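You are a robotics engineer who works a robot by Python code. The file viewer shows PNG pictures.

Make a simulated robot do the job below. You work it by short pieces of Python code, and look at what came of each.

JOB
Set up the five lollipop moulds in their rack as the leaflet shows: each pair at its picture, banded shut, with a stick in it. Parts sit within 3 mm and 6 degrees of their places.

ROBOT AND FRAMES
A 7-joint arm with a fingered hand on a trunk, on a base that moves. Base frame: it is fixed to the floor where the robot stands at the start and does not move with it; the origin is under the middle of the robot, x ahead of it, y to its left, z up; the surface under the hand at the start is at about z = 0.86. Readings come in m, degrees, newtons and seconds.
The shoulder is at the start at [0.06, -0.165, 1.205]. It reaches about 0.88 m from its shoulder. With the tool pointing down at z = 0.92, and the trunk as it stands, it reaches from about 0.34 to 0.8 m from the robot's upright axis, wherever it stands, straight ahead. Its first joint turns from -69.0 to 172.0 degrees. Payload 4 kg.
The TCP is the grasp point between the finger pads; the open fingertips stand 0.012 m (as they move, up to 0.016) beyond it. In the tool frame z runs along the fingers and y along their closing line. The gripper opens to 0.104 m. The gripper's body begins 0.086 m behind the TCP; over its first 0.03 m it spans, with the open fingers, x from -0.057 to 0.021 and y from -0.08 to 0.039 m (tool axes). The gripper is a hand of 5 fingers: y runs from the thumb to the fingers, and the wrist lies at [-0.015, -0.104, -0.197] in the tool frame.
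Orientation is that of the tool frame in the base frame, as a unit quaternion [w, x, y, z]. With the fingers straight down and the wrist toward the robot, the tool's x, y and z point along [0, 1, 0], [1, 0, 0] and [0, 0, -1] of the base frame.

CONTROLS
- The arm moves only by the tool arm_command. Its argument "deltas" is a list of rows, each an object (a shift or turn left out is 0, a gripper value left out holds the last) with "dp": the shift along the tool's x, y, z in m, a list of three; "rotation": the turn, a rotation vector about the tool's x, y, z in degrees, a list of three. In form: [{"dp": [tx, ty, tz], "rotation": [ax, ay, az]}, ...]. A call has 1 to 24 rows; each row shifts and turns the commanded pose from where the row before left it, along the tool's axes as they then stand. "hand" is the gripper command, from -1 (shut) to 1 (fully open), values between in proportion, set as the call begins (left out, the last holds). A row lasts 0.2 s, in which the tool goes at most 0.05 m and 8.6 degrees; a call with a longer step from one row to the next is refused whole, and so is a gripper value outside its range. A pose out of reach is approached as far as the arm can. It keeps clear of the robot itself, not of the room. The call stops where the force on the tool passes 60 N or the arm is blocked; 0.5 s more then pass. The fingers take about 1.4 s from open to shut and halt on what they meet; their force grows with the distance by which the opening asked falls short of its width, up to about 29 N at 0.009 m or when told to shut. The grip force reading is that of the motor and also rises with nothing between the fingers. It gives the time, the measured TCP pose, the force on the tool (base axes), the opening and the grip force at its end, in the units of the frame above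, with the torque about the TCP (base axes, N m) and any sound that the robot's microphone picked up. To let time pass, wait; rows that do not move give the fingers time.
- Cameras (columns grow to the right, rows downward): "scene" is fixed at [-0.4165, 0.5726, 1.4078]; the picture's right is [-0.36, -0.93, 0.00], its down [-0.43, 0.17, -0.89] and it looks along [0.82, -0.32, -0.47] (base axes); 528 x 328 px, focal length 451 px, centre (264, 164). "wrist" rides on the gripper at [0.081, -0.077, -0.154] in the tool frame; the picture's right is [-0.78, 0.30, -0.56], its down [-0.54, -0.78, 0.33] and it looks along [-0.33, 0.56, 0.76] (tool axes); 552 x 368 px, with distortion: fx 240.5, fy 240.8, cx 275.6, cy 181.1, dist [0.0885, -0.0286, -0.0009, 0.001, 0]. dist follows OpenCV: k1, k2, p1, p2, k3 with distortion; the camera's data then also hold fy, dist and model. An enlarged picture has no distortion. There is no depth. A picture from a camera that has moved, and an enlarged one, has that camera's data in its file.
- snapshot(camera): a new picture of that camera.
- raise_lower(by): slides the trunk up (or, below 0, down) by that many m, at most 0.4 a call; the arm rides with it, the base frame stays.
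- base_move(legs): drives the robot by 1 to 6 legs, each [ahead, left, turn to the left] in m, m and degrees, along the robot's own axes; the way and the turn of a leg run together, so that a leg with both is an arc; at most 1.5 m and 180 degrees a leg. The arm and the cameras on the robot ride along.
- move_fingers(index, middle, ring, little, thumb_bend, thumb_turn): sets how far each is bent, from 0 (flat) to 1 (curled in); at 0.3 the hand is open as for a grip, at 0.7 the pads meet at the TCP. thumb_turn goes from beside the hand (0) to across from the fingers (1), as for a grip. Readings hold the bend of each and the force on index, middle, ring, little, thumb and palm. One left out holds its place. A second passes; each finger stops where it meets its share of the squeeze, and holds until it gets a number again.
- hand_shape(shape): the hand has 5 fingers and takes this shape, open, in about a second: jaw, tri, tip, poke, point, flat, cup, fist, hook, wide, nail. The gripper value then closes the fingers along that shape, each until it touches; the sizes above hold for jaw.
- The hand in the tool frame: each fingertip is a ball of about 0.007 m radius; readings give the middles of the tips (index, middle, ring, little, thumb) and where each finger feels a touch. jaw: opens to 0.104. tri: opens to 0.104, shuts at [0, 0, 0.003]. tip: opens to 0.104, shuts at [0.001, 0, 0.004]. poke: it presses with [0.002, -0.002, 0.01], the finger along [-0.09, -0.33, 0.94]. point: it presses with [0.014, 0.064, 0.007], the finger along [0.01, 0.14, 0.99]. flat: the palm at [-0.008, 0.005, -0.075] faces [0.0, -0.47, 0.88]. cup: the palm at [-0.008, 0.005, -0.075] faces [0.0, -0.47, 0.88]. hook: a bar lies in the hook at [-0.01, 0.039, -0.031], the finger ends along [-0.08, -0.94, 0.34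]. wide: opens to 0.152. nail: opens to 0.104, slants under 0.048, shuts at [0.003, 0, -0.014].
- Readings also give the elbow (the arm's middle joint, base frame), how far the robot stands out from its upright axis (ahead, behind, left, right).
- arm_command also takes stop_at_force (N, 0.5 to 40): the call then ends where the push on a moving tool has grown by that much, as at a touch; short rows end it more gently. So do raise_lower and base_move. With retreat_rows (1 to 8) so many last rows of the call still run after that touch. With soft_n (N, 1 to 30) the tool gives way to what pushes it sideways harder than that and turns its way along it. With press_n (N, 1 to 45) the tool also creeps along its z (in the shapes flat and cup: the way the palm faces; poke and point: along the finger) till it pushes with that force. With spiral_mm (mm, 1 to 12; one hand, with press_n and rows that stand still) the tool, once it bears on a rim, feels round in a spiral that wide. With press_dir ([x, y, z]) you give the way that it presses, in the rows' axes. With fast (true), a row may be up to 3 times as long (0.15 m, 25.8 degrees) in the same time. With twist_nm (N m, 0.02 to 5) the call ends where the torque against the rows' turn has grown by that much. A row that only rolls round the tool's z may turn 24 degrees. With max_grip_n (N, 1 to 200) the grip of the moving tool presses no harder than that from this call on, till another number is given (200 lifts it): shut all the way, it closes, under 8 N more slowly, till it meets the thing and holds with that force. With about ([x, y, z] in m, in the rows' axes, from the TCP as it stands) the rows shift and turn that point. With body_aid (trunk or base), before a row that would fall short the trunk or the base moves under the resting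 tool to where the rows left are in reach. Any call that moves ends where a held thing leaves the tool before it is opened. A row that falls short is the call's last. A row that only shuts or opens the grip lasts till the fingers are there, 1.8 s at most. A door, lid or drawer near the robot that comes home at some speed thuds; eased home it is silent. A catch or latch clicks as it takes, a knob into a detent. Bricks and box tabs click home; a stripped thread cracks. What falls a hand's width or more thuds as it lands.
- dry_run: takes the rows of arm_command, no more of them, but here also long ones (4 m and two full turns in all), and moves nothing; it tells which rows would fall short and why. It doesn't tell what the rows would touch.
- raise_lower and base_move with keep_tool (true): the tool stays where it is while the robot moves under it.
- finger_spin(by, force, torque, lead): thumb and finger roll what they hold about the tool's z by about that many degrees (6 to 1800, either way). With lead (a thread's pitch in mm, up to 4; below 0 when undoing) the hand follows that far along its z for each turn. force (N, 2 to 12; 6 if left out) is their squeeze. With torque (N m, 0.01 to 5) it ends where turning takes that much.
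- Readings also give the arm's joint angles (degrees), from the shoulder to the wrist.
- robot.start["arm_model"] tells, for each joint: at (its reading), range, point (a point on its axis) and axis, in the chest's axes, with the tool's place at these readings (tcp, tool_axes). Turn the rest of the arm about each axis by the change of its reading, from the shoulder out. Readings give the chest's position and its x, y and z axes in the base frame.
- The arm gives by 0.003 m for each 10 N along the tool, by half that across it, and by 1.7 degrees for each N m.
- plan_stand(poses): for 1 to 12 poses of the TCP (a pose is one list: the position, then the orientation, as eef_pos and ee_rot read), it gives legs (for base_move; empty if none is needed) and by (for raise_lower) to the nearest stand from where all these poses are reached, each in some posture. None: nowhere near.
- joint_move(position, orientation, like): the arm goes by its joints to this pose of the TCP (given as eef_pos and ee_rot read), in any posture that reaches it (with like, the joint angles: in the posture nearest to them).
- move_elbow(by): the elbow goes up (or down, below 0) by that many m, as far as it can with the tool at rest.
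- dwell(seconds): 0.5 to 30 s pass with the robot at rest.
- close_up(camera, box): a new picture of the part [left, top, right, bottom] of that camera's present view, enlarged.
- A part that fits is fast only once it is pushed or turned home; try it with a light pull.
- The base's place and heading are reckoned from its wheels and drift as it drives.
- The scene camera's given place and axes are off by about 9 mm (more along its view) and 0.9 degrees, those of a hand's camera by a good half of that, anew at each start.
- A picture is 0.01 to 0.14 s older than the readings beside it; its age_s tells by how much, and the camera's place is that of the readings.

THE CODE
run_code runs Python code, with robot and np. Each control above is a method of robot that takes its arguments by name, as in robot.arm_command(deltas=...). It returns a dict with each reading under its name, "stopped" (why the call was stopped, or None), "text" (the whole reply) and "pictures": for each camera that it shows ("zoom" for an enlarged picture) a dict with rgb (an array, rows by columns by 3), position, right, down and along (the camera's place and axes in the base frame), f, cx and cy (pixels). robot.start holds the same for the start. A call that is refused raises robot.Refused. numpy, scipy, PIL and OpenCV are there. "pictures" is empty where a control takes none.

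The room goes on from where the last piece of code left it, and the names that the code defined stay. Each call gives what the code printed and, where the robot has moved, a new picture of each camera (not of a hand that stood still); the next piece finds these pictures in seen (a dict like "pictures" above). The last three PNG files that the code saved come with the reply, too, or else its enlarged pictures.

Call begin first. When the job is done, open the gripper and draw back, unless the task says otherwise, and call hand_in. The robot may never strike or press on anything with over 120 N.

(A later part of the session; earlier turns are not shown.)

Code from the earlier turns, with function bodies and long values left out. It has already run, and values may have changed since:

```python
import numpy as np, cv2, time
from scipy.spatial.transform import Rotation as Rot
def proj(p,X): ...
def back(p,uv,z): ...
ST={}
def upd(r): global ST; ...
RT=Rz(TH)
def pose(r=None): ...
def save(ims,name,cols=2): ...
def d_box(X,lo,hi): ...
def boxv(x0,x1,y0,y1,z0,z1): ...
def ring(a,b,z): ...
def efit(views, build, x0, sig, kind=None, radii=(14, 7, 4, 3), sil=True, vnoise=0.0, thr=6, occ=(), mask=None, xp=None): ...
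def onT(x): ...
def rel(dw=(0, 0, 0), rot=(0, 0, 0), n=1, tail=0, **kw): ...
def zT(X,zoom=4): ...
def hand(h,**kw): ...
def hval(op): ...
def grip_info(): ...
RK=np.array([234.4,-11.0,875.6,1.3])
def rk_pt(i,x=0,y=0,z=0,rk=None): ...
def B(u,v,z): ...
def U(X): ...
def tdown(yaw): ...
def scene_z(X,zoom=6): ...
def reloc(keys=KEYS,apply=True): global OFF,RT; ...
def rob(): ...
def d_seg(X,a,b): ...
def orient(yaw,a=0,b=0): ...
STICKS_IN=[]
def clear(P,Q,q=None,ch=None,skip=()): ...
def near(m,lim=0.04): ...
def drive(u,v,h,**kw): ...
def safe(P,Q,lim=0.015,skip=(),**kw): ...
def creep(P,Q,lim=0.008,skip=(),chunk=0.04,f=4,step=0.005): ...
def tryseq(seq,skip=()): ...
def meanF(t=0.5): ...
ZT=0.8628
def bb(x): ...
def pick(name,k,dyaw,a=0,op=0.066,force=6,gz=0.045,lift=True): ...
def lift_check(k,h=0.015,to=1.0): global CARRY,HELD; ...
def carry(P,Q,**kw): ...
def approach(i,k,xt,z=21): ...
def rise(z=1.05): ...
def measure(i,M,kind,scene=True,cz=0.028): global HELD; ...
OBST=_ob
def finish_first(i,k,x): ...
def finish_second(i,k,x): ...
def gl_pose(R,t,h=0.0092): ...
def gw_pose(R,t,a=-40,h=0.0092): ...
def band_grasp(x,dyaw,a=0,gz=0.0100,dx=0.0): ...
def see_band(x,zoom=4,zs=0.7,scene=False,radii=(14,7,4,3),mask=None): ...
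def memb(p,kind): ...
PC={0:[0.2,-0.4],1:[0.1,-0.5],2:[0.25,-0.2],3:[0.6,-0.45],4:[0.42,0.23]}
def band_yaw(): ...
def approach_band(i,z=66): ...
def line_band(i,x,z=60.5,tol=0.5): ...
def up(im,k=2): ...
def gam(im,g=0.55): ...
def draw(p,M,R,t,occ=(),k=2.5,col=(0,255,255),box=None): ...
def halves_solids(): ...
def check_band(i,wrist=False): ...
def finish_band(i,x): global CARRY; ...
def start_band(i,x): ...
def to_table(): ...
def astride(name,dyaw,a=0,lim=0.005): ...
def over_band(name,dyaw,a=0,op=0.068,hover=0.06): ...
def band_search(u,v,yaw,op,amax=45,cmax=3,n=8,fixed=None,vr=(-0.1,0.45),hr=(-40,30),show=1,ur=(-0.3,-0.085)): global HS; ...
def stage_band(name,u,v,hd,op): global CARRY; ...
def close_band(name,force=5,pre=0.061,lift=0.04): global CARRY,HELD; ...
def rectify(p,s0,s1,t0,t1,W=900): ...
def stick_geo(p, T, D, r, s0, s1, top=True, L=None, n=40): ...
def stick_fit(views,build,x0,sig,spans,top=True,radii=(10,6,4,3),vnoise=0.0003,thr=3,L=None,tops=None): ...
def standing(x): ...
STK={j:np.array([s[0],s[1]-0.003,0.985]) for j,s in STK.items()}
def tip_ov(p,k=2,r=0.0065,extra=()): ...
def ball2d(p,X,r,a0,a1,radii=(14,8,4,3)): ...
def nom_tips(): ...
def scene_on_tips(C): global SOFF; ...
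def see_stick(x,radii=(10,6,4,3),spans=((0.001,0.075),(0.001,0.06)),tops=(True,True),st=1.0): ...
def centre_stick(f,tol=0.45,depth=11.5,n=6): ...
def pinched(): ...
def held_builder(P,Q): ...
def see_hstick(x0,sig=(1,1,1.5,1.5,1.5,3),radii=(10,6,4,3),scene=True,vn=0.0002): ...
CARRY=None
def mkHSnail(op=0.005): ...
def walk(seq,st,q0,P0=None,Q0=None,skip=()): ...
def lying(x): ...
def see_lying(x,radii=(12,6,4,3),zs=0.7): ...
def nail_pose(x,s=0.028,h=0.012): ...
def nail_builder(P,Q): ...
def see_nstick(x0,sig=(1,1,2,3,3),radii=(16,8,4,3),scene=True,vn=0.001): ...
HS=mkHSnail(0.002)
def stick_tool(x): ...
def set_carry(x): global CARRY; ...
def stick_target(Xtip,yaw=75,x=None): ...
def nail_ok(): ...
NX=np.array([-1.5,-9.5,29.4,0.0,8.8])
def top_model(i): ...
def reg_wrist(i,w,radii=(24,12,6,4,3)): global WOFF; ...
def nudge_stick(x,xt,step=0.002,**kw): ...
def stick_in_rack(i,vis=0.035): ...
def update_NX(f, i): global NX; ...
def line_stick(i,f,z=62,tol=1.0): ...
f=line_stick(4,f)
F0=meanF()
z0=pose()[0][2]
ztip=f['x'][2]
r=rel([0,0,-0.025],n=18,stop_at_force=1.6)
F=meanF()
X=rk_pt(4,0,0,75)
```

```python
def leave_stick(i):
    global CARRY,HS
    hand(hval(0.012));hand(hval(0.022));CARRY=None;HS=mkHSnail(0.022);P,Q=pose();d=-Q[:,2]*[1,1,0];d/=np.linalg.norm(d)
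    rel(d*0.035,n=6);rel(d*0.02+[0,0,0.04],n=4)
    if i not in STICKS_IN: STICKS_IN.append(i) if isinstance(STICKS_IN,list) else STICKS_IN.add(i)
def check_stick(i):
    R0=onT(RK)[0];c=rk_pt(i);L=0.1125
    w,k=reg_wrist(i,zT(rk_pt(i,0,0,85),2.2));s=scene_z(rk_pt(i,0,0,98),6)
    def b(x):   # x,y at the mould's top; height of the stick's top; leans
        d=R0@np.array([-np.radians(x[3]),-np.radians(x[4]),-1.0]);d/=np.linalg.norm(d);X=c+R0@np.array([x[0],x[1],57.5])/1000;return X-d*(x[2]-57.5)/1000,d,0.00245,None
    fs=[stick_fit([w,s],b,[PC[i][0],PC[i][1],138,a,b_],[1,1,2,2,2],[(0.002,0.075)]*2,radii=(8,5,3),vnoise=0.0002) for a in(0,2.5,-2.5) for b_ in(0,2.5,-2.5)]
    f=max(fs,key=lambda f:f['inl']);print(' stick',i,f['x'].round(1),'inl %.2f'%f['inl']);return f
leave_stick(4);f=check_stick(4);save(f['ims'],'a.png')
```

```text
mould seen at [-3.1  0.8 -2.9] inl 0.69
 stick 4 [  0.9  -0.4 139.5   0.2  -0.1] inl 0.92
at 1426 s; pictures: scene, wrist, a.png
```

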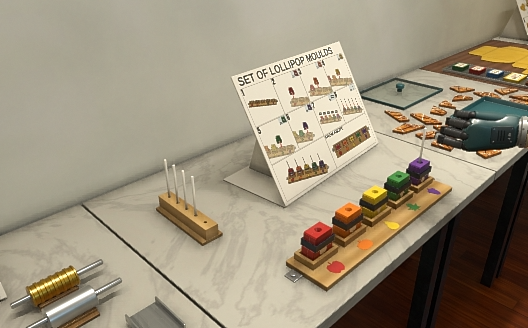

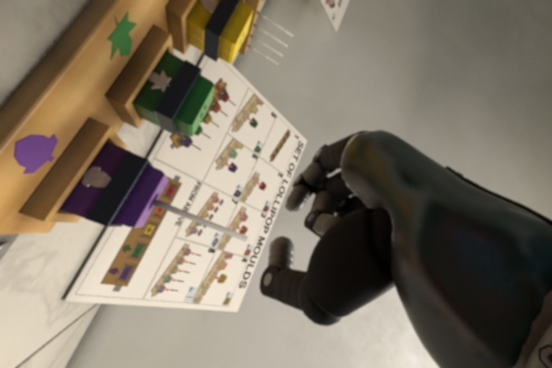

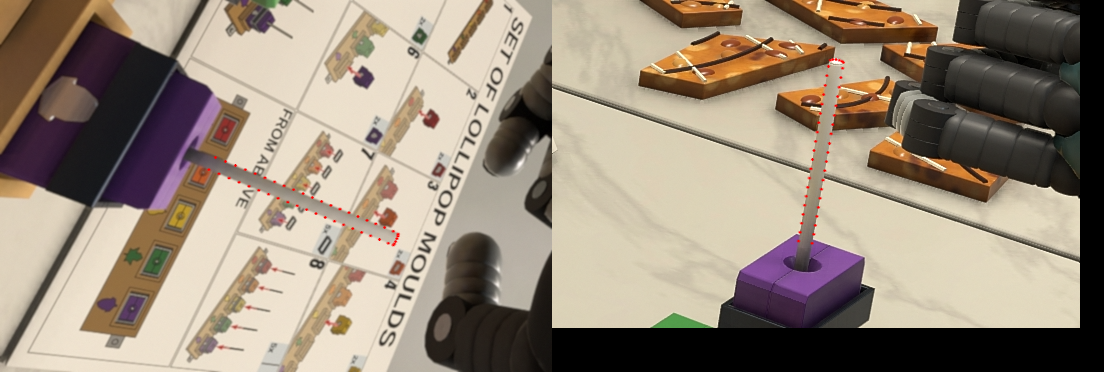

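```python
HS=mkHSnail(0.018)
def side_pose(u,v,yaw,slope=10,s=0.015,ztop=0.985,back=0.0):
    Q=orient(yaw,-90+slope);h=Q[:,2]*[1,1,0];h/=np.linalg.norm(h);return B(u,v,ztop-s)-Q@[0.003,-0.0012,-0.0105]-h*back,Q
q0=np.array([66,12,-108,81,-24,-70,27.]);STK0=dict(STK)
for j in(1,4):
    STK={k:v for k,v in STK0.items() if k>j}
    for yw in(45,60,75,90):
        P,Q=side_pose(*STK0[j][:2],yw);print(j,yw,near(clear(P,Q),0.035))
        for st in([-0.31,0.16,0,1.325],[-0.25,0.25,0,1.325],[-0.2,0.3,0,1.325]):
            o=walk([(P,Q)],st,q0);print('      ',st,o[0])
STK=STK0
```

```text
1 45 {'sticks': 0.015, 'table': 0.03}
       [-0.31, 0.16, 0, 1.325] (False, array([ 57., -15., -78.,  10., -51., -41.,  39.]), {'sticks': 0.015})
       [-0.25, 0.25, 0, 1.325] (True, array([  63.,    5., -103.,   61.,  -19.,  -70.,   31.]), {'sticks': 0.015})
       [-0.2, 0.3, 0, 1.325] (True, array([  62.,   17., -105.,   80.,  -22.,  -78.,   31.]), {'sticks': 0.015})
1 60 {'sticks': 0.02, 'table': 0.03}
       [-0.31, 0.16, 0, 1.325] (True, array([  63.,  -10., -106.,   33.,  -25.,  -43.,   39.]), {'sticks': 0.02})
       [-0.25, 0.25, 0, 1.325] (True, array([  65.,   13., -108.,   70.,  -26.,  -58.,   35.]), {'sticks': 0.02})
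       [-0.2, 0.3, 0, 1.325] (True, array([  65.,   24., -110.,   86.,  -29.,  -64.,   35.]), {'sticks': 0.02})
1 75 {'sticks': 0.025, 'table': 0.03, 'rack': 0.009, 'mould0': 0.026}
       [-0.31, 0.16, 0, 1.325] (True, array([  65.,   -1., -108.,   43.,  -41.,  -33.,   50.]), {'sticks': 0.025, 'rack': 0.009, 'mould0': 0.026})
       [-0.25, 0.25, 0, 1.325] (True, array([  67.,   20., -110.,   73.,  -40.,  -43.,   45.]), {'sticks': 0.025, 'rack': 0.009, 'mould0': 0.026})
       [-0.2, 0.3, 0, 1.325] (True, array([  67.,   30., -113.,   88.,  -42.,  -49.,   44.]), {'sticks': 0.025, 'rack': 0.009, 'mould0': 0.026})
1 90 {'sticks': 0.027, 'table': 0.03, 'rack': 0.017, 'mould0': 0.026}
       [-0.31, 0.16, 0, 1.325] (True, array([  63.,    5., -100.,   43.,  -85.,  -20.,   82.]), {'sticks': 0.027, 'rack': 0.017, 'mould0': 0.026})
       [-0.25, 0.25, 0, 1.325] (True, array([  65.,   25., -105.,   71.,  -69.,  -27.,   65.]), {'sticks': 0.027, 'rack': 0.017, 'mould0': 0.026})
       [-0.2, 0.3, 0, 1.325] (True, array([  66.,   36., -109.,   85.,  -68.,  -32.,   62.]), {'sticks': 0.027, 'rack': 0.017, 'mould0': 0.026})
4 45 {'sticks': 0.018, 'table': 0.03}
       [-0.31, 0.16, 0, 1.325] (False, array([ 62., -15., -78.,  10., -44., -32.,  35.]), {'sticks': 0.018})
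       [-0.25, 0.25, 0, 1.325] (False, array([  61.,  -15., -102.,   10.,  -25.,  -39.,   41.]), {'sticks': 0.018})
       [-0.2, 0.3, 0, 1.325] (True, array([  64.,    7., -104.,   54.,  -20.,  -60.,   34.]), {'sticks': 0.018})
4 60 {'sticks': 0.013, 'table': 0.03}
       [-0.31, 0.16, 0, 1.325] (False, array([ 62., -15., -82.,  10., -58., -22.,  49.]), {'sticks': 0.013})
       [-0.25, 0.25, 0, 1.325] (True, array([  65.,    0., -106.,   36.,  -31.,  -38.,   45.]), {'sticks': 0.013})
       [-0.2, 0.3, 0, 1.325] (True, array([  66.,   16., -108.,   62.,  -29.,  -48.,   41.]), {'sticks': 0.013})
4 75 {'sticks': 0.012, 'table': 0.03}
       [-0.31, 0.16, 0, 1.325] (False, array([  64.,  -13., -101.,   10.,  -81.,  -16.,   88.]), {'sticks': 0.012})
       [-0.25, 0.25, 0, 1.325] (True, array([  65.,    7., -104.,   41.,  -57.,  -26.,   64.]), {'sticks': 0.012})
       [-0.2, 0.3, 0, 1.325] (True, array([  67.,   22., -108.,   64.,  -49.,  -34.,   55.]), {'sticks': 0.012})
4 90 {'table': 0.03}
       [-0.31, 0.16, 0, 1.325] (False, array([  65.,   -9., -101.,   10., -131.,  -21.,  135.]), {})
       [-0.25, 0.25, 0, 1.325] (True, array([  66.,    9., -107.,   35., -109.,  -24.,  115.]), {})
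       [-0.2, 0.3, 0, 1.325] (True, array([  64.,   25., -100.,   59.,  -98.,  -22.,   93.]), {})
at 1426 s; pictures: none, as the robot has not moved
```

```python
P,Q=pose();safe(np.r_[P[:2],1.12],Q)
safe(B(0.2,-0.1,1.13),orient(70,-45),astep=6);safe(B(0.2,-0.08,1.13),tdown(70),astep=6)
drive(-0.245,0.28,0)
safe(B(0.27,0.02,1.1),tdown(70));reloc();print(rob(),ST['chest position'])
safe(B(0.47,0.20,1.045),tdown(25),lim=0.012)
p=zT(B(0.5,0.269,0.94),2.2);s=scene_z(B(0.5,0.269,0.93),4.5)
im=[]
for q in(p,s):
    a=q['rgb'].copy()
    for k_,t in STK.items(): cv2.drawMarker(a,tuple(int(round(c)) for c in proj(q,B(*t))),(255,0,0),cv2.MARKER_CROSS,7,1)
    im.append(up(a))
save(im,'a.png',1)
```

```text
base at [-0.247  0.28   0.538]
reloc n=3 shift [ 1.6 -0.1  0. ] turn 0.40
[-0.2461  0.2834  0.0404] [-0.324, 0.1795, 1.3184]
at 1437 s; pictures: scene, wrist, a.png
```

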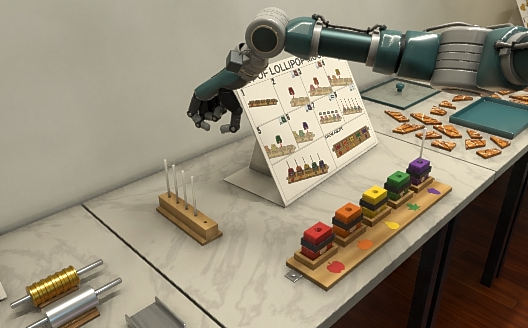

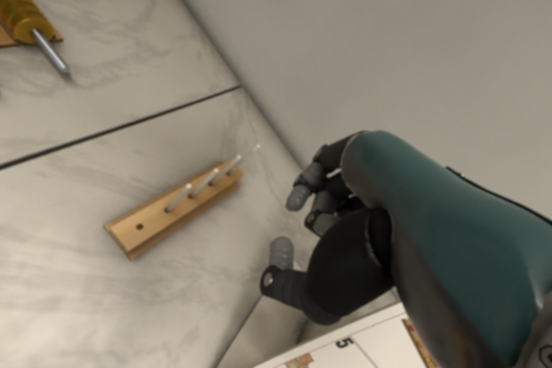

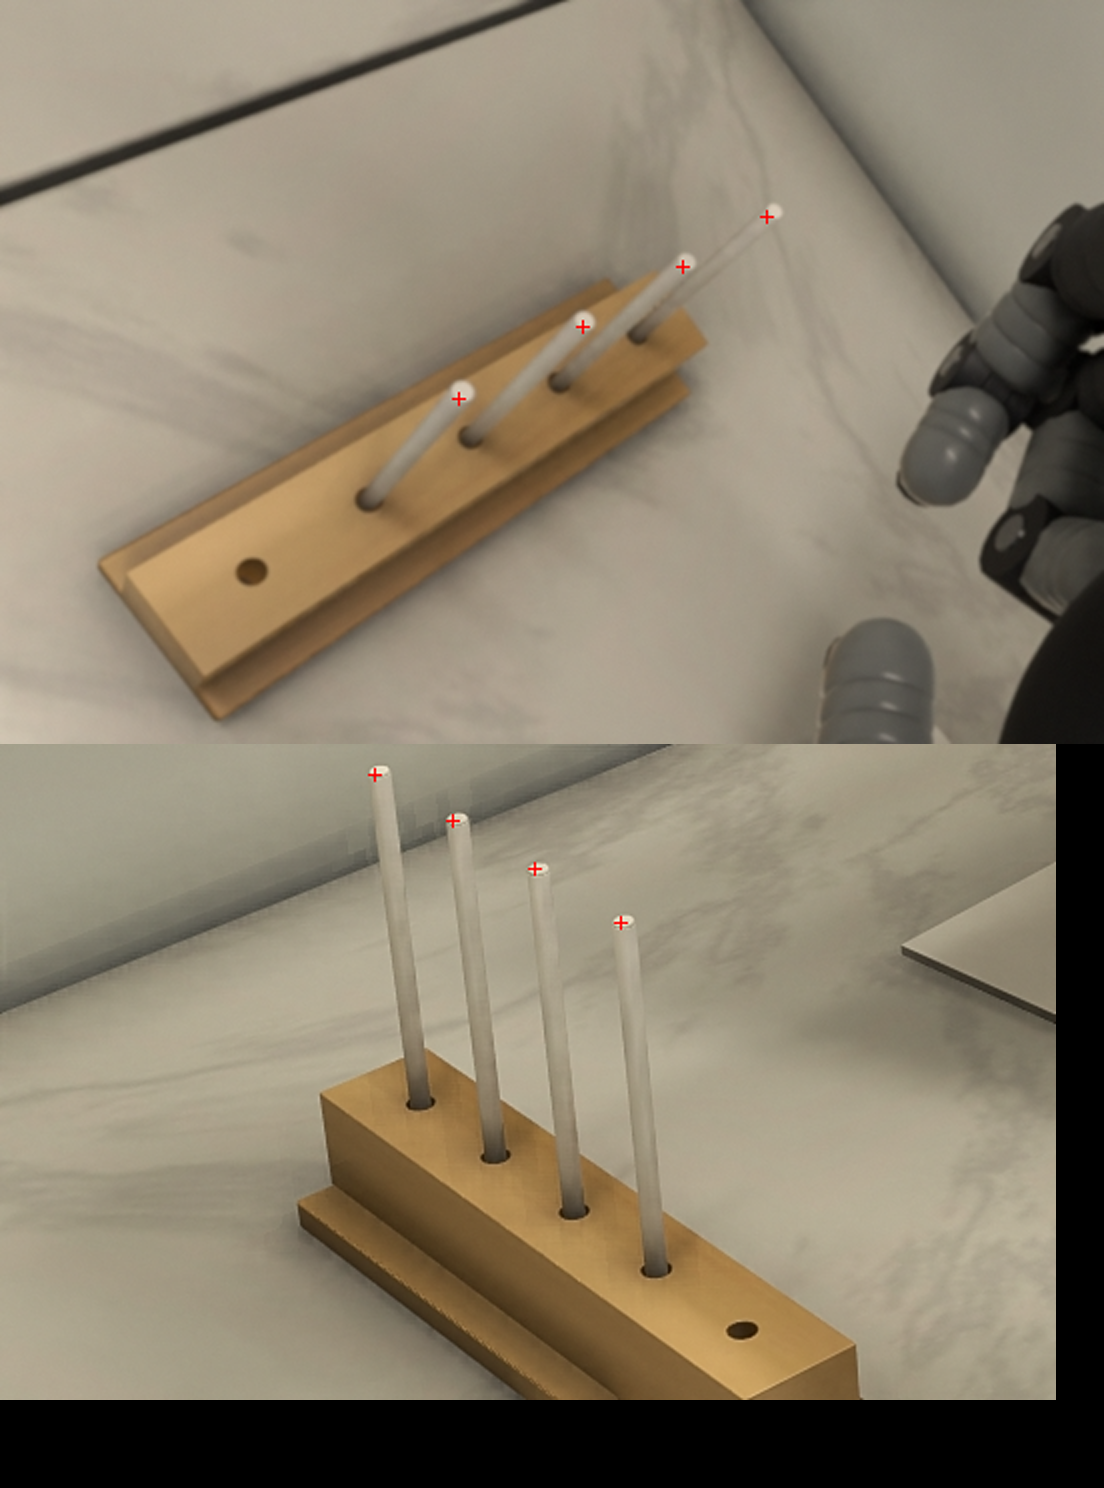

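```python
for uv,z in(((125,578),0.897),((205,678),0.897),((707,345),0.897),((99,565),0.868),((218,718),0.868),((689,392),0.868),((252,572),0.897),((640,335),0.897)): print(U(back(p,np.array(uv)/2-0.25,z)).round(4))
def boxE(a,b,z0,z1): return ring(a,b,z1)+[([x,y,z0],[x,y,z1]) for x in(-a,a) for y in(-b,b)]+ring(a,b,z0)
def holder_model(d):
    a,b,H,A,Bq,h,pit=np.array(d)/1000;E=boxE(a,b,h,H)+boxE(A,Bq,0,h)[:8];t=np.linspace(0,2*np.pi,9)
    for k in range(-2,3):
        c=np.c_[k*pit+0.0036*np.cos(t),0.0036*np.sin(t),np.full(9,H+0.00005)];E+=[(c[j],c[j+1]) for j in range(8)]
    return dict(E=np.array(E),S=[boxv(-a,a,-b,b,h,H),boxv(-A,A,-Bq,Bq,0,h)])
s2=scene_z(B(0.48,0.269,0.90),4.5)
def stick_solids(ks=None): return [boxv(-0.003,0.003,-0.003,0.003,-0.088,0)@RT.T+B(*t) for k,t in STK.items()]
hf=efit([p,s2],lambda x:(holder_model(x[4:]),*onT(x[:4])),[492,269,ZT*1000,0,82,13,34,90,20,6,32],[2,2,0.7,1,3,2,2,3,3,2,0.3],None,radii=(12,6,4,3,2),sil=False,thr=3,vnoise=0.001,occ=stick_solids())
print(hf['x'].round(2),hf['inl'],hf['dv']*1000);save([up(i) for i in hf['ims']],'a.png',1)
```

```text
[0.4072 0.2837 0.897 ]
[0.4076 0.2544 0.897 ]
[0.5772 0.2537 0.897 ]
[0.4082 0.2939 0.868 ]
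[0.4083 0.2454 0.868 ]
[0.5793 0.2446 0.868 ]
[0.4288 0.2695 0.897 ]
[0.5584 0.2683 0.897 ]
[491.33 268.66 862.77  -0.39  84.32  14.84  35.93  85.96  20.28   3.83  31.82] 0.8075949367088607 [[-0.2729 -0.3282 -1.0811]
 [ 0.3941  0.4701  1.1433]]
at 1437 s; pictures: a.png
```

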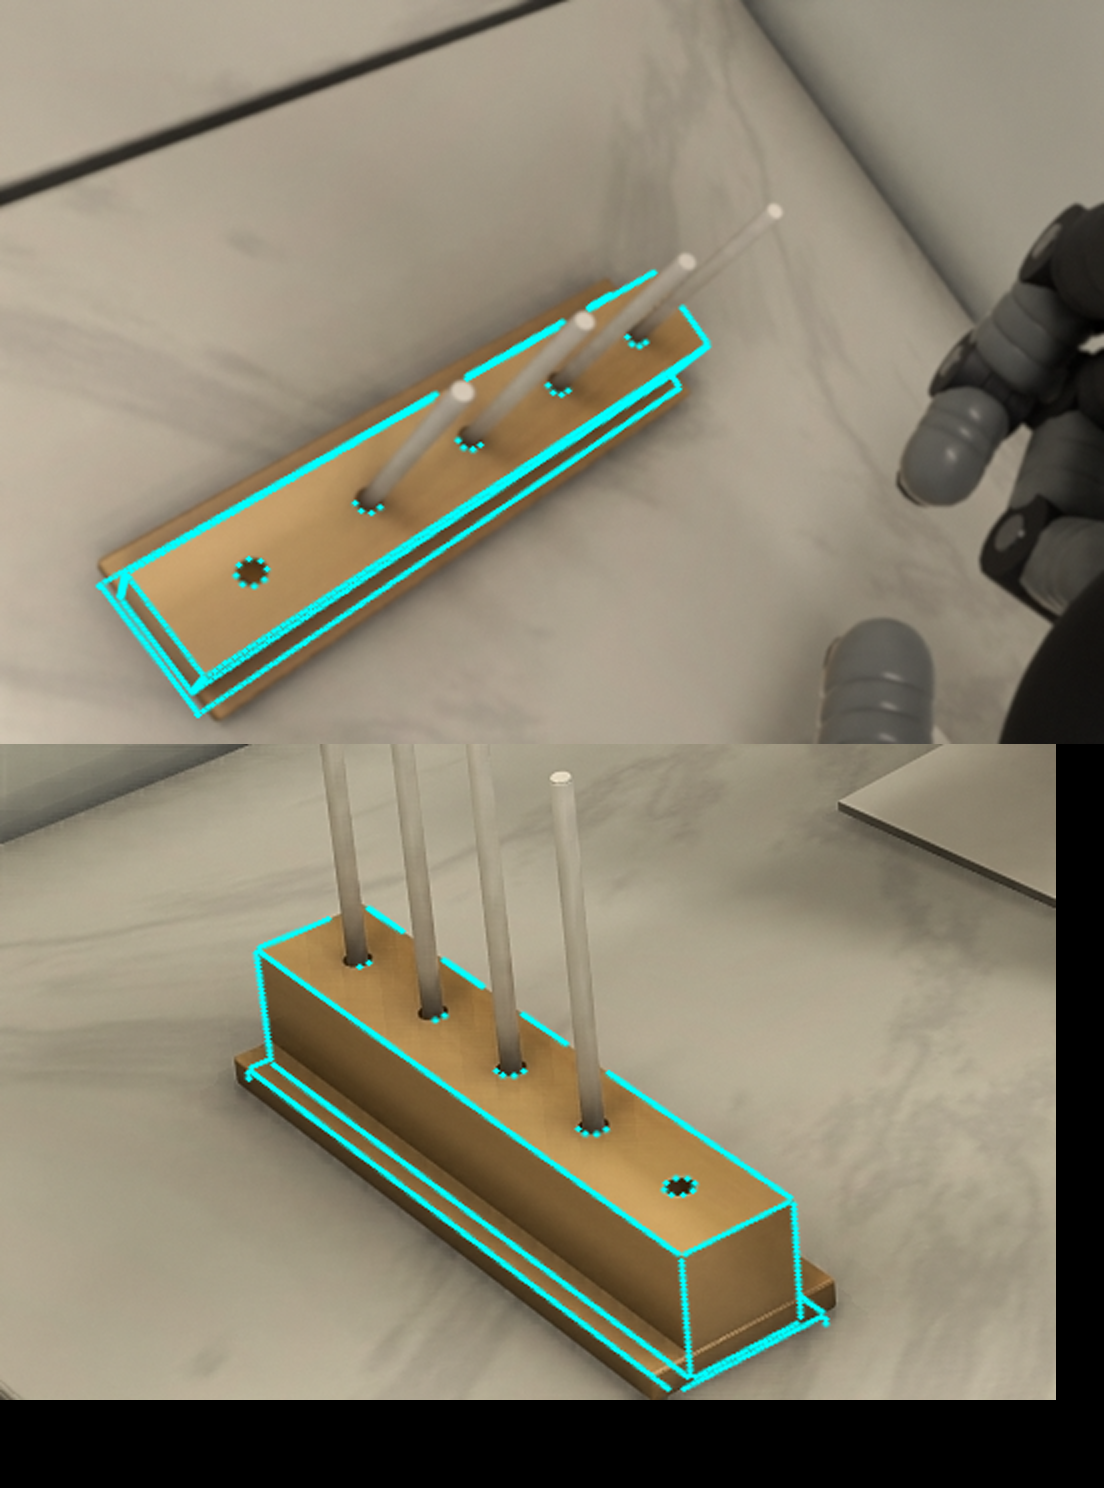

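```python
hf=efit([p,s2],lambda x:(holder_model(x[4:]),*onT(x[:4])),[491.4,268.7,ZT*1000,-0.4,84.3,14.8,35.9,84.4,24.3,6,31.9],[2,2,0.7,1,1,1,2,1,1,1,0.3],None,radii=(6,4,3,2),sil=False,thr=3,vnoise=0.001,occ=stick_solids())
print(hf['x'].round(2),hf['inl'],hf['dv']*1000);HX=hf['x'][:4].copy();HD=hf['x'][4:].copy();HOM=holder_model(HD)
def hole(j,hx=None):
    R,t=onT(HX if hx is None else hx);return t+R@np.array([(j-2)*HD[6],0,HD[2]])/1000
sv=dict(s);sv['position']=s['position']+hf['dv'][1];pv=dict(p);pv['position']=p['position']+hf['dv'][0];ims=[]
for j in STK:
    h=U(hole(j))*1000;g=stick_fit([pv,sv],standing,[h[0],h[1],986,0,0,2.48],[0.7,0.7,2,0.5,0.5,0.03],[(0.002,0.07)]*2,radii=(4,3,2),vnoise=0.0002);print(j,h.round(1),g['x'].round(2),round(g['inl'],2))
    STK[j]=g['x'][:3]/1000
save([up(i) for i in (hf['ims'][1],g['ims'][1])],'a.png',1)
```

```text
[491.86 268.57 863.33  -0.39  84.58  14.79  33.48  85.33  24.95   7.69  31.83] 0.9453255425709516 [[ 0.0142 -0.8586 -1.1205]
 [-0.1319  0.8449  0.039 ]]
1 [460.  268.8 896.8] [460.33 268.78 984.74  -0.2    0.23   2.46] 0.97
2 [491.9 268.6 896.8] [492.42 268.62 984.73   0.12   0.22   2.47] 0.97
3 [523.7 268.4 896.8] [524.26 268.34 984.85  -0.11   0.24   2.46] 0.96
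4 [555.5 268.1 896.8] [556.28 267.87 984.86   0.3   -0.17   2.48] 0.77
at 1437 s; pictures: a.png
```

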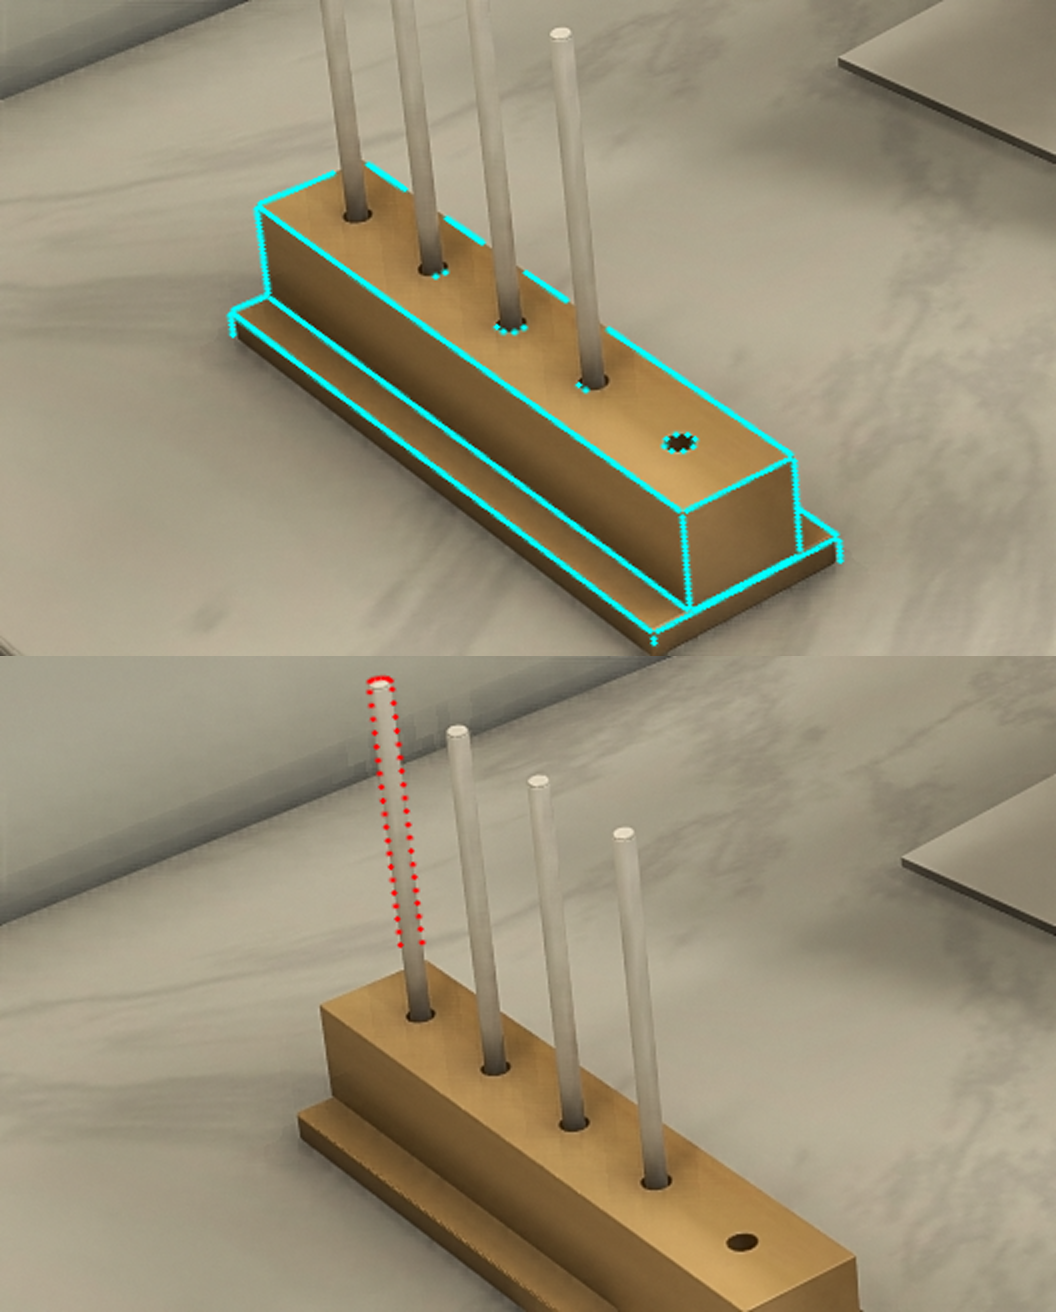

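```python
def d_sticks(X):
    d=np.minimum(d_box(X,[0.405,0.252,0.86],[0.579,0.286,0.898]),d_box(X,[0.405,0.242,0.86],[0.579,0.296,0.872]))
    for k,s in STK.items():
        if k!=TGT: d=np.minimum(d,d_seg(X,[s[0],s[1],0.88],s)-0.003)
    return d
OBST['sticks']=d_sticks;TGT=None
def holder_view(j,zoom=1.9,x0=None):
    global HOFF
    t=STK[j];w=zT(B(t[0]-0.01,t[1],0.93),zoom);R,c=onT(HX);E=[e for e in HOM['E']]
    T=B(*t);n=np.cross([0,0,1.],T-w['position']);n/=np.linalg.norm(n);loc=lambda X:R.T@(X-c)
    for sg in(-1,1): E.append([loc(T+sg*0.00246*n+[0,0,-0.0005]),loc(T+sg*0.00246*n+[0,0,-0.085])])
    fr=np.cross([0,0,1.],n);fr*=np.sign(fr@(w['position']-T))
    for k in range(4): E.append([loc(T+0.002*fr-0.0018*n+[0,0,-0.0002]),loc(T+0.002*fr+0.0018*n+[0,0,-0.0002])])
    M=dict(E=np.array(E),S=HOM['S']);G=T+[0,0,-0.04]
    def b(x):
        dR=Rot.from_rotvec(RT@np.radians(x[3:6])).as_matrix();return M,dR@R,G+dR@(c-G)+RT@x[:3]/1000
    Mh=dict(E=HOM['E'],S=HOM['S'])
    f=efit([w],lambda x:(Mh,*b(x)[1:]),np.r_[HOFF,0,0,0],[3,3,3,0.3,0.3,0.3],None,radii=(14,7,4),sil=False,thr=3)
    f=efit([w],b,f['x'],[3,3,3,0.4,0.4,0.4],None,radii=(4,3,2),sil=False,thr=2.5,xp=np.zeros(6));HOFF=f['x'][:3].copy()
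    P,Q=pose();Tw=f['R']@loc(T)+f['t'];Dw=-f['R'][:,2];Tt=Q.T@(Tw-P);Dt=Q.T@Dw;s=(0.003-Tt[0])/Dt[0];g=(Tt+s*Dt)*1000
    f['e']=np.r_[g[1],g[2],s*1000];f['Dt']=Dt;f['w']=w
    print(' holder off',f['x'].round(1),'sd',f['sd'][:3].round(1),'inl %.2f'%f['inl'],'| stick y,z in tool, depth',f['e'].round(1),'slopes',np.degrees(np.arctan(Dt[1:]/Dt[0])).round(1));return f
HOFF=np.zeros(3)
hand(hval(0.016));HS=mkHSnail(0.016);j=1;YW=60
Pb,Qb=side_pose(*STK[j][:2],YW,back=0.025)
seq=[(B(0.38,0.27,1.1),orient(55,-20)),(Pb+[0,0,0.11]-RT@[0.01,0,0],Qb),(Pb,Qb)]
tryseq(seq)
for w_ in seq[:2]: safe(*w_,astep=5,step=0.025)
creep(Pb,Qb,lim=0.01,step=0.01,chunk=0.06,f=3)
f=holder_view(j);save([up(f['ims'][0]),scene_z(B(0.36,0.27,0.95),2.5)['rgb']],'a.png',1)
```

```text
[0.38 0.27 1.1 ] True [ 72.  32. -70.  96.  55. -66.   1.] {}
[0.439 0.277 1.081] True [ 64.  26. -89.  96. -19. -63.  11.] {}
[0.449 0.277 0.971] True [ 56.  20. -92.  79. -33. -56.  23.] {'sticks': 0.021}
 crept to [0.4494 0.2774 0.9704] q [54.1, 20.0, -90.5, 78.0, -34.7, -55.3, 23.1] {'sticks': 0.02, 'table': 0.029}
 holder off [-1.2  3.3 -4.  -0.2 -0.   0.2] sd [0.2 0.1 0.1] inl 0.82 | stick y,z in tool, depth [ 0.2 11.7 15.3] slopes [-0.  10.2]
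at 1449 s; pictures: scene, wrist, a.png
```

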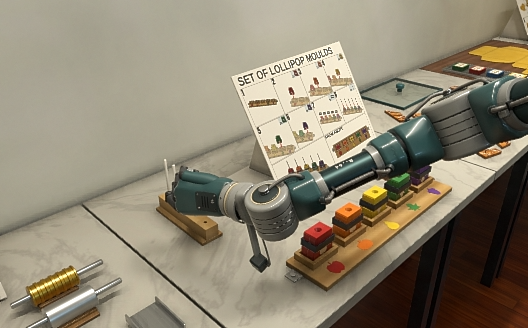

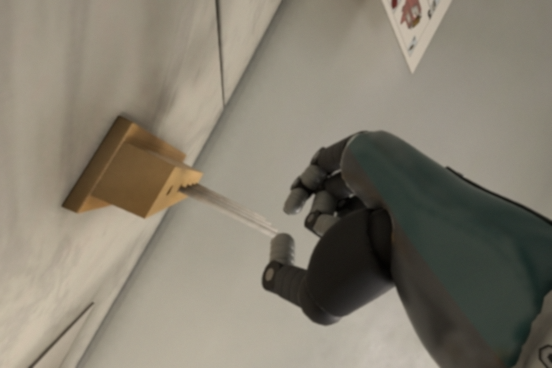

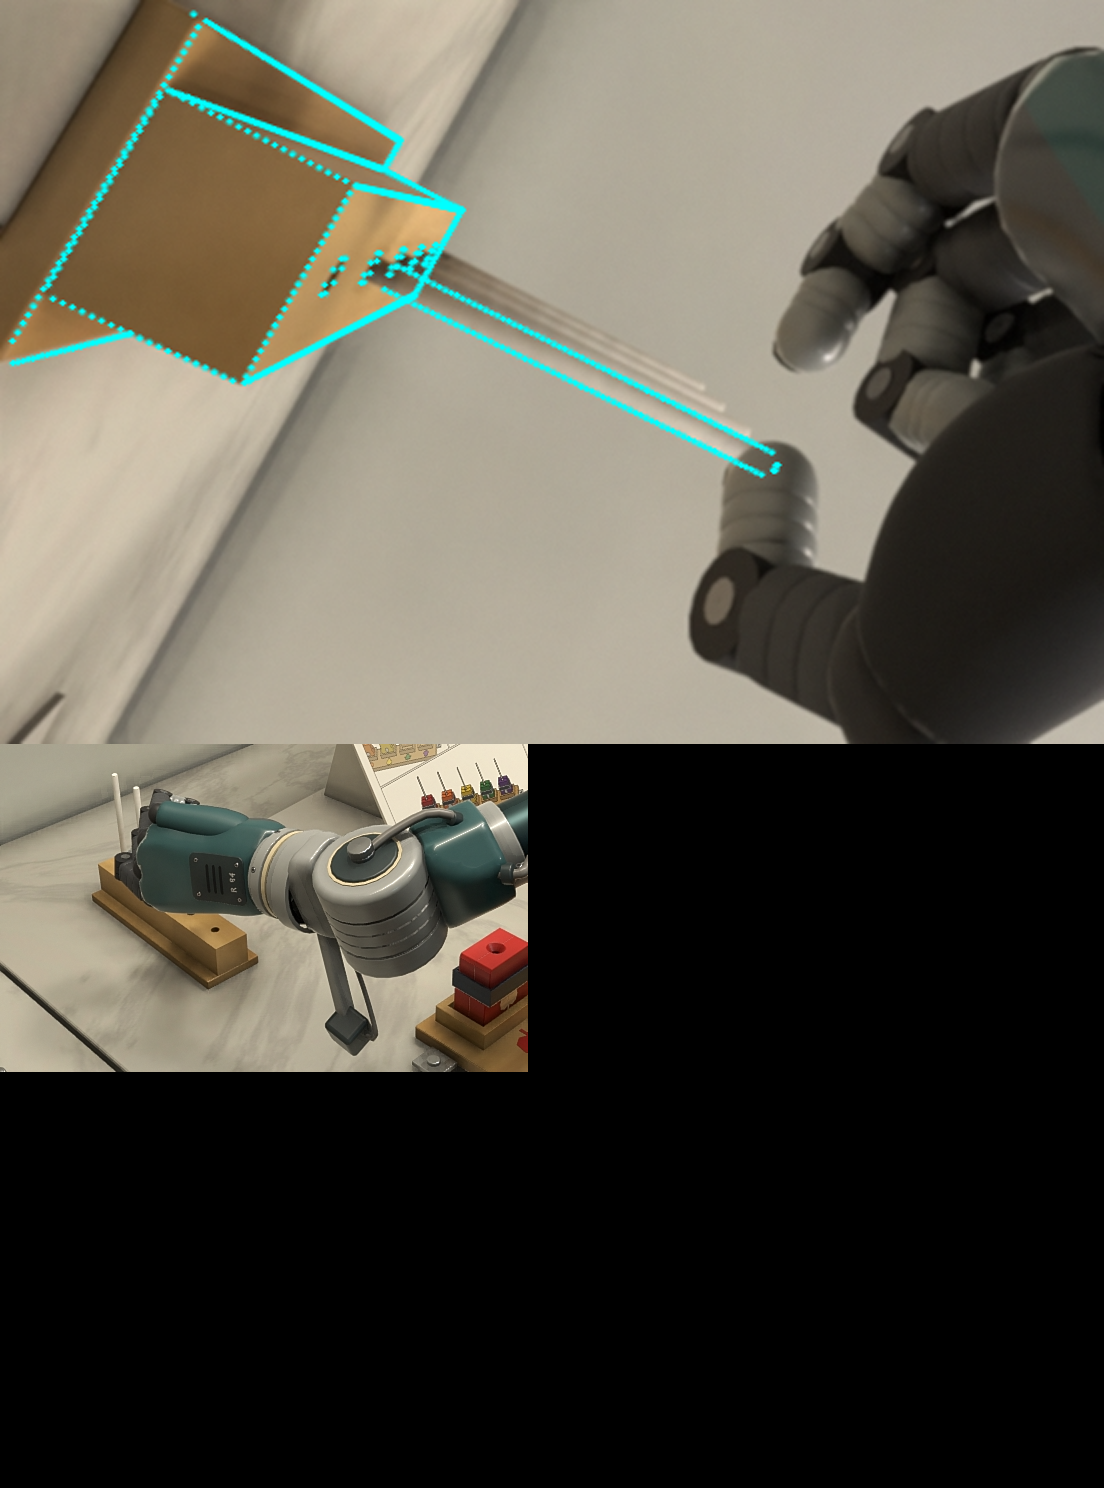

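```python
def centre_side(j,f,zt=-10.3,yt=-1.2,dep=15.5,n=5):
    global TGT
    TGT=j
    for it in range(n):
        e=f['e']-[yt,zt,dep]
        if abs(e[0])<0.9 and abs(e[1])<0.7 and abs(e[2])<2.5: return f
        P,Q=pose();d=np.array([0,e[0],e[1]])-f['Dt']*e[2]*(abs(e[2])>1.5 or it==0)
        r=safe(P+Q@d/1000,Q,step=0.004,lim=0.006,stop_at_force=2.5);f=holder_view(j)
        if f['inl']<0.55: save(f['ims'],'a.png');raise RuntimeError('poor fit')
    print(' not centred');return f
f=centre_side(j,f);P,Q=pose();save([f['ims'][0],gam(zT(P+Q@[0.01,0,-0.012],4.5)['rgb'],0.7)],'a.png')
```

```text
holder off [-2.4  2.  -2.4 -0.2 -0.   0.1] sd [0.2 0.  0. ] inl 0.88 | stick y,z in tool, depth [ -2.5 -11.4  16.5] slopes [-0.2 10.2]
 holder off [-2.1  2.6 -2.8 -0.2  0.   0. ] sd [0.2 0.  0. ] inl 0.92 | stick y,z in tool, depth [ -1.3 -10.6  16.1] slopes [-0.1 10.1]
at 1451 s; pictures: scene, wrist, a.png
```

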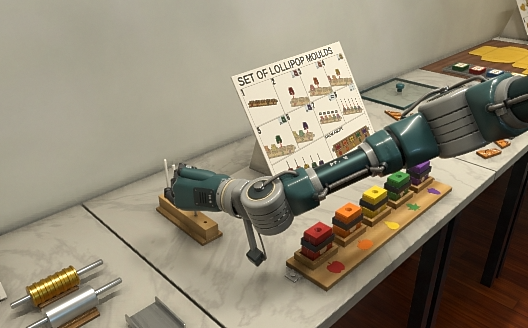

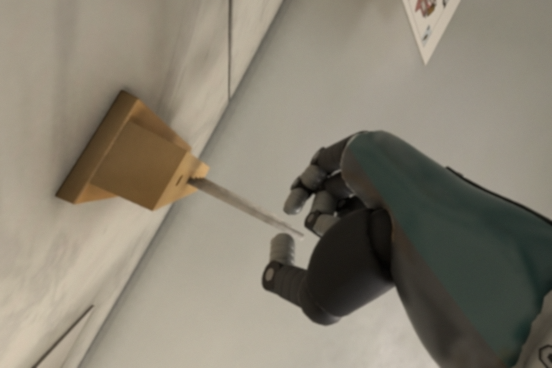

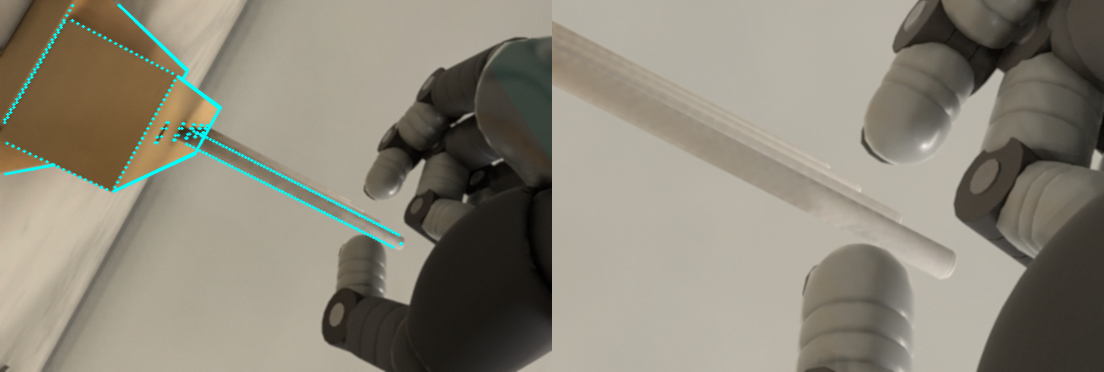

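```python
ims=[]
for h_ in(hval(0.008),hval(0.004),-1):
    hand(h_,max_grip_n=5);upd(robot.dwell(seconds=0.5));grip_info();print('   ',ST.get('touch'))
    P,Q=pose();ims.append(gam(zT(P+Q@[0.015,0,-0.012],4)['rgb'],0.7))
save(ims,'a.png')
```

```text
open 0.0096 grip 0.0 ff [0.0, 0.1, 0.0, 0.1, 0.0, 0.1] tips [[2.5, 12.0, -14.4], [-9.2, -4.2, -46.7], [3.0, -12.2, -15.7]] F [-0.1, -0.7, -1.0]
    None
 open 0.0032 grip 0.0 ff [0.0, 0.0, 0.0, 0.0, 0.0, 0.0] tips [[4.0, 9.9, -12.5], [-9.0, -3.8, -47.1], [3.0, -10.1, -15.1]] F [0.8, 0.4, 0.1]
    None
 open 0.0002 grip 4.5 ff [3.8, 0.1, 0.0, 0.1, 3.8, 0.1] tips [[3.9, 6.7, -13.2], [-7.9, -3.4, -53.2], [2.8, -6.5, -15.5]] F [0.0, 0.5, 1.1]
    [[0.0043, 0.0023, -0.0123], None, None, None, [0.0023, -0.0022, -0.013]]
at 1456 s; pictures: scene, wrist, a.png
```

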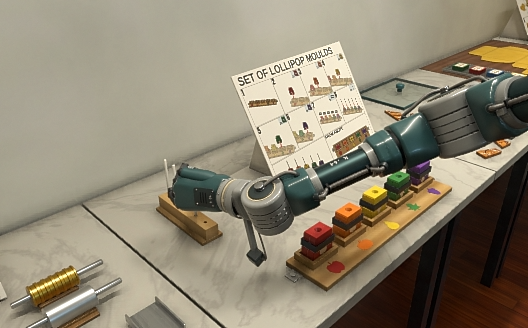

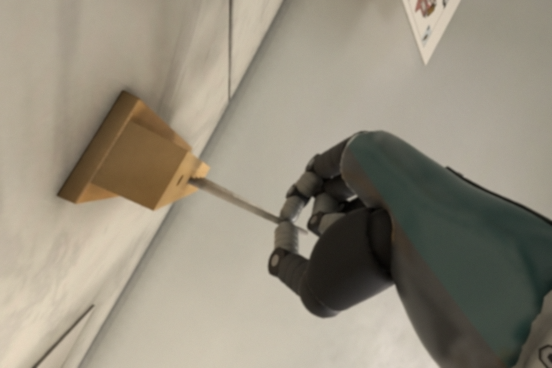

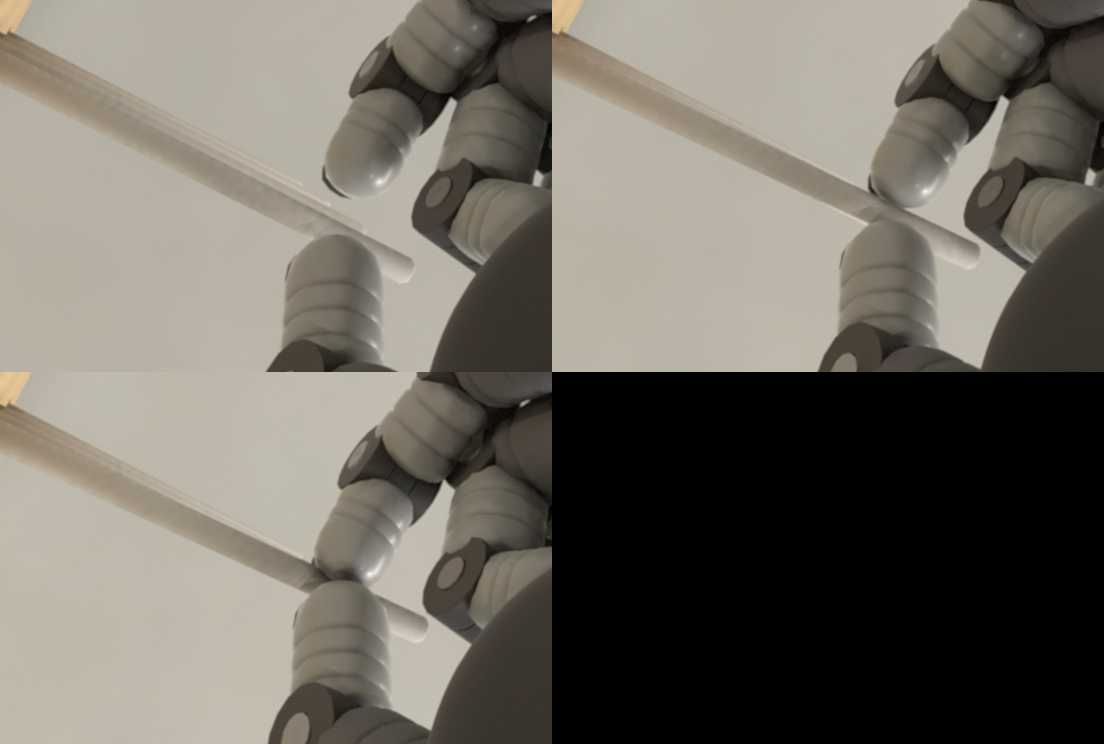

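```python
hand(hval(0.012));upd(robot.dwell(seconds=1.0));f=holder_view(j);f=centre_side(j,f,zt=-8.2,yt=-0.4);ims=[f['ims'][0]]
for h_ in(hval(0.008),hval(0.004),-1):
    hand(h_,max_grip_n=5);upd(robot.dwell(seconds=0.5));grip_info();print('   ',ST.get('touch'))
    P,Q=pose();ims.append(gam(zT(P+Q@[0.015,0,-0.012],4)['rgb'],0.7))
save(ims,'a.png')
```

```text
holder off [-1.8  3.2 -2.8 -0.3 -0.   0.1] sd [0.2 0.1 0. ] inl 0.78 | stick y,z in tool, depth [ -0.6 -10.5  16.4] slopes [-0.2 10.3]
 holder off [-1.4  2.7 -2.4 -0.3 -0.   0.1] sd [0.2 0.1 0. ] inl 0.78 | stick y,z in tool, depth [-0.1 -8.  15.9] slopes [-0.2 10.2]
 open 0.0088 grip 0.1 ff [0.0, 0.0, 0.1, 0.0, 0.1, 0.0] tips [[3.5, 12.1, -14.0], [-7.4, -4.1, -47.5], [3.0, -12.1, -15.6]] F [0.1, -0.3, 0.8]
    None
 open 0.0047 grip 0.1 ff [0.0, 0.0, 0.1, 0.0, 0.1, 0.0] tips [[3.9, 9.5, -12.8], [-8.7, -2.6, -46.9], [2.6, -10.3, -15.8]] F [-0.9, 0.9, 0.3]
    None
 open 0.0001 grip 5.2 ff [4.2, 0.1, 0.0, 0.1, 4.2, 0.0] tips [[3.7, 6.8, -13.1], [-9.2, -3.1, -56.0], [3.0, -7.4, -15.9]] F [0.5, 0.5, 0.5]
    [[0.0006, 0.0017, -0.0075], None, None, None, [0.0013, -0.0029, -0.0075]]
at 1464 s; pictures: scene, wrist, a.png
```

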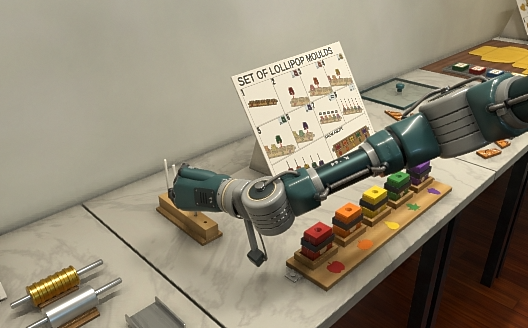

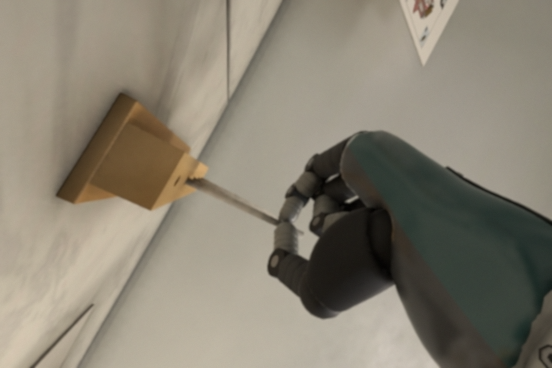

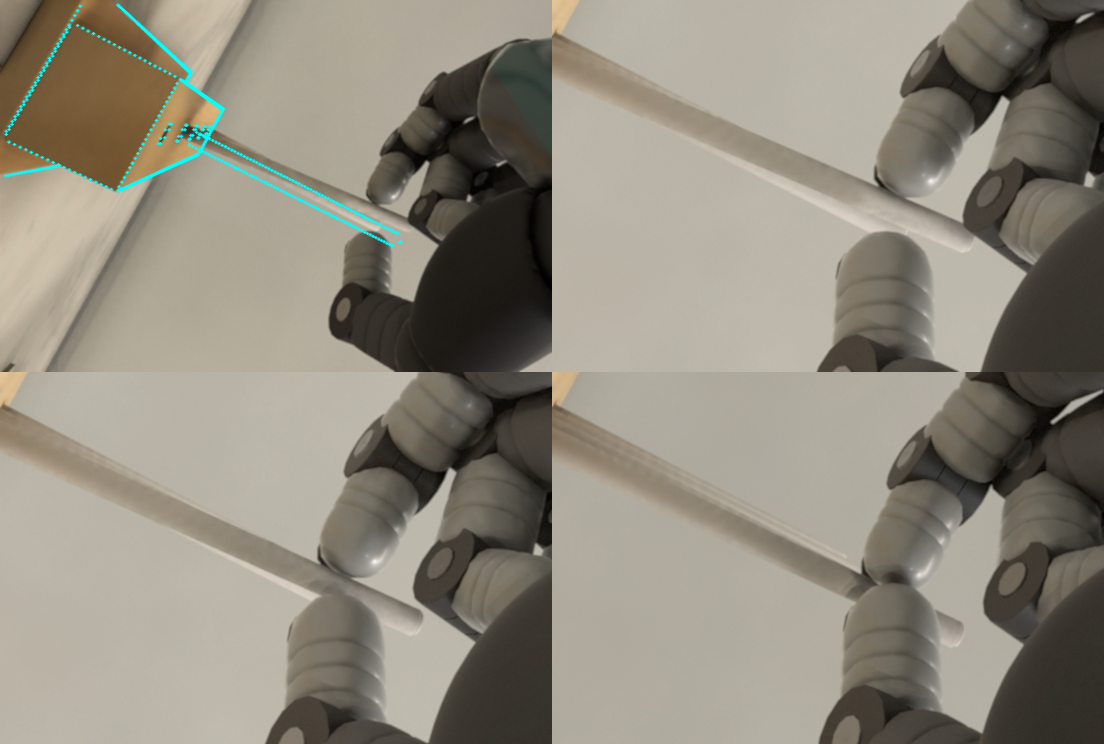

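```python
def touch_mean(n=4):
    o=[];tp=[]
    for k in range(n):
        upd(robot.dwell(seconds=0.5));t=ST.get('touch')
        if t and t[0] is not None and t[4] is not None: o.append([t[0],t[4]])
    if not o: print(' no touch');return None
    o=np.mean(o,0)*1000;T=np.array(ST['fingertips'])[[0,4]]*1000;print(' touch',o.round(1).tolist(),'tips',T.round(1).tolist(),'ff',ST['finger forces']);return o
touch_mean()
hand(hval(0.0033));P,Q=pose();rel(Q[:,2]*0.002,n=2,tail=2);ims=[gam(zT(P+Q@[0.015,0,-0.012],4)['rgb'],0.7)]
hand(-1,max_grip_n=5);o=touch_mean();P,Q=pose();ims.append(gam(zT(P+Q@[0.015,0,-0.012],4)['rgb'],0.7));save(ims,'a.png')
```

```text
touch [[1.3, 2.3, -8.1], [1.0, -3.2, -8.0]] tips [[3.7, 6.8, -13.1], [3.0, -7.4, -15.9]] ff [4.2, 0.0, 0.1, 0.0, 4.2, 0.1]
 touch [[0.4, 2.3, -8.0], [0.1, -3.1, -7.0]] tips [[3.8, 6.5, -13.2], [3.1, -8.4, -14.2]] ff [4.6, 0.1, 0.0, 0.1, 4.5, 0.1]
at 1471 s; pictures: scene, wrist, a.png
```

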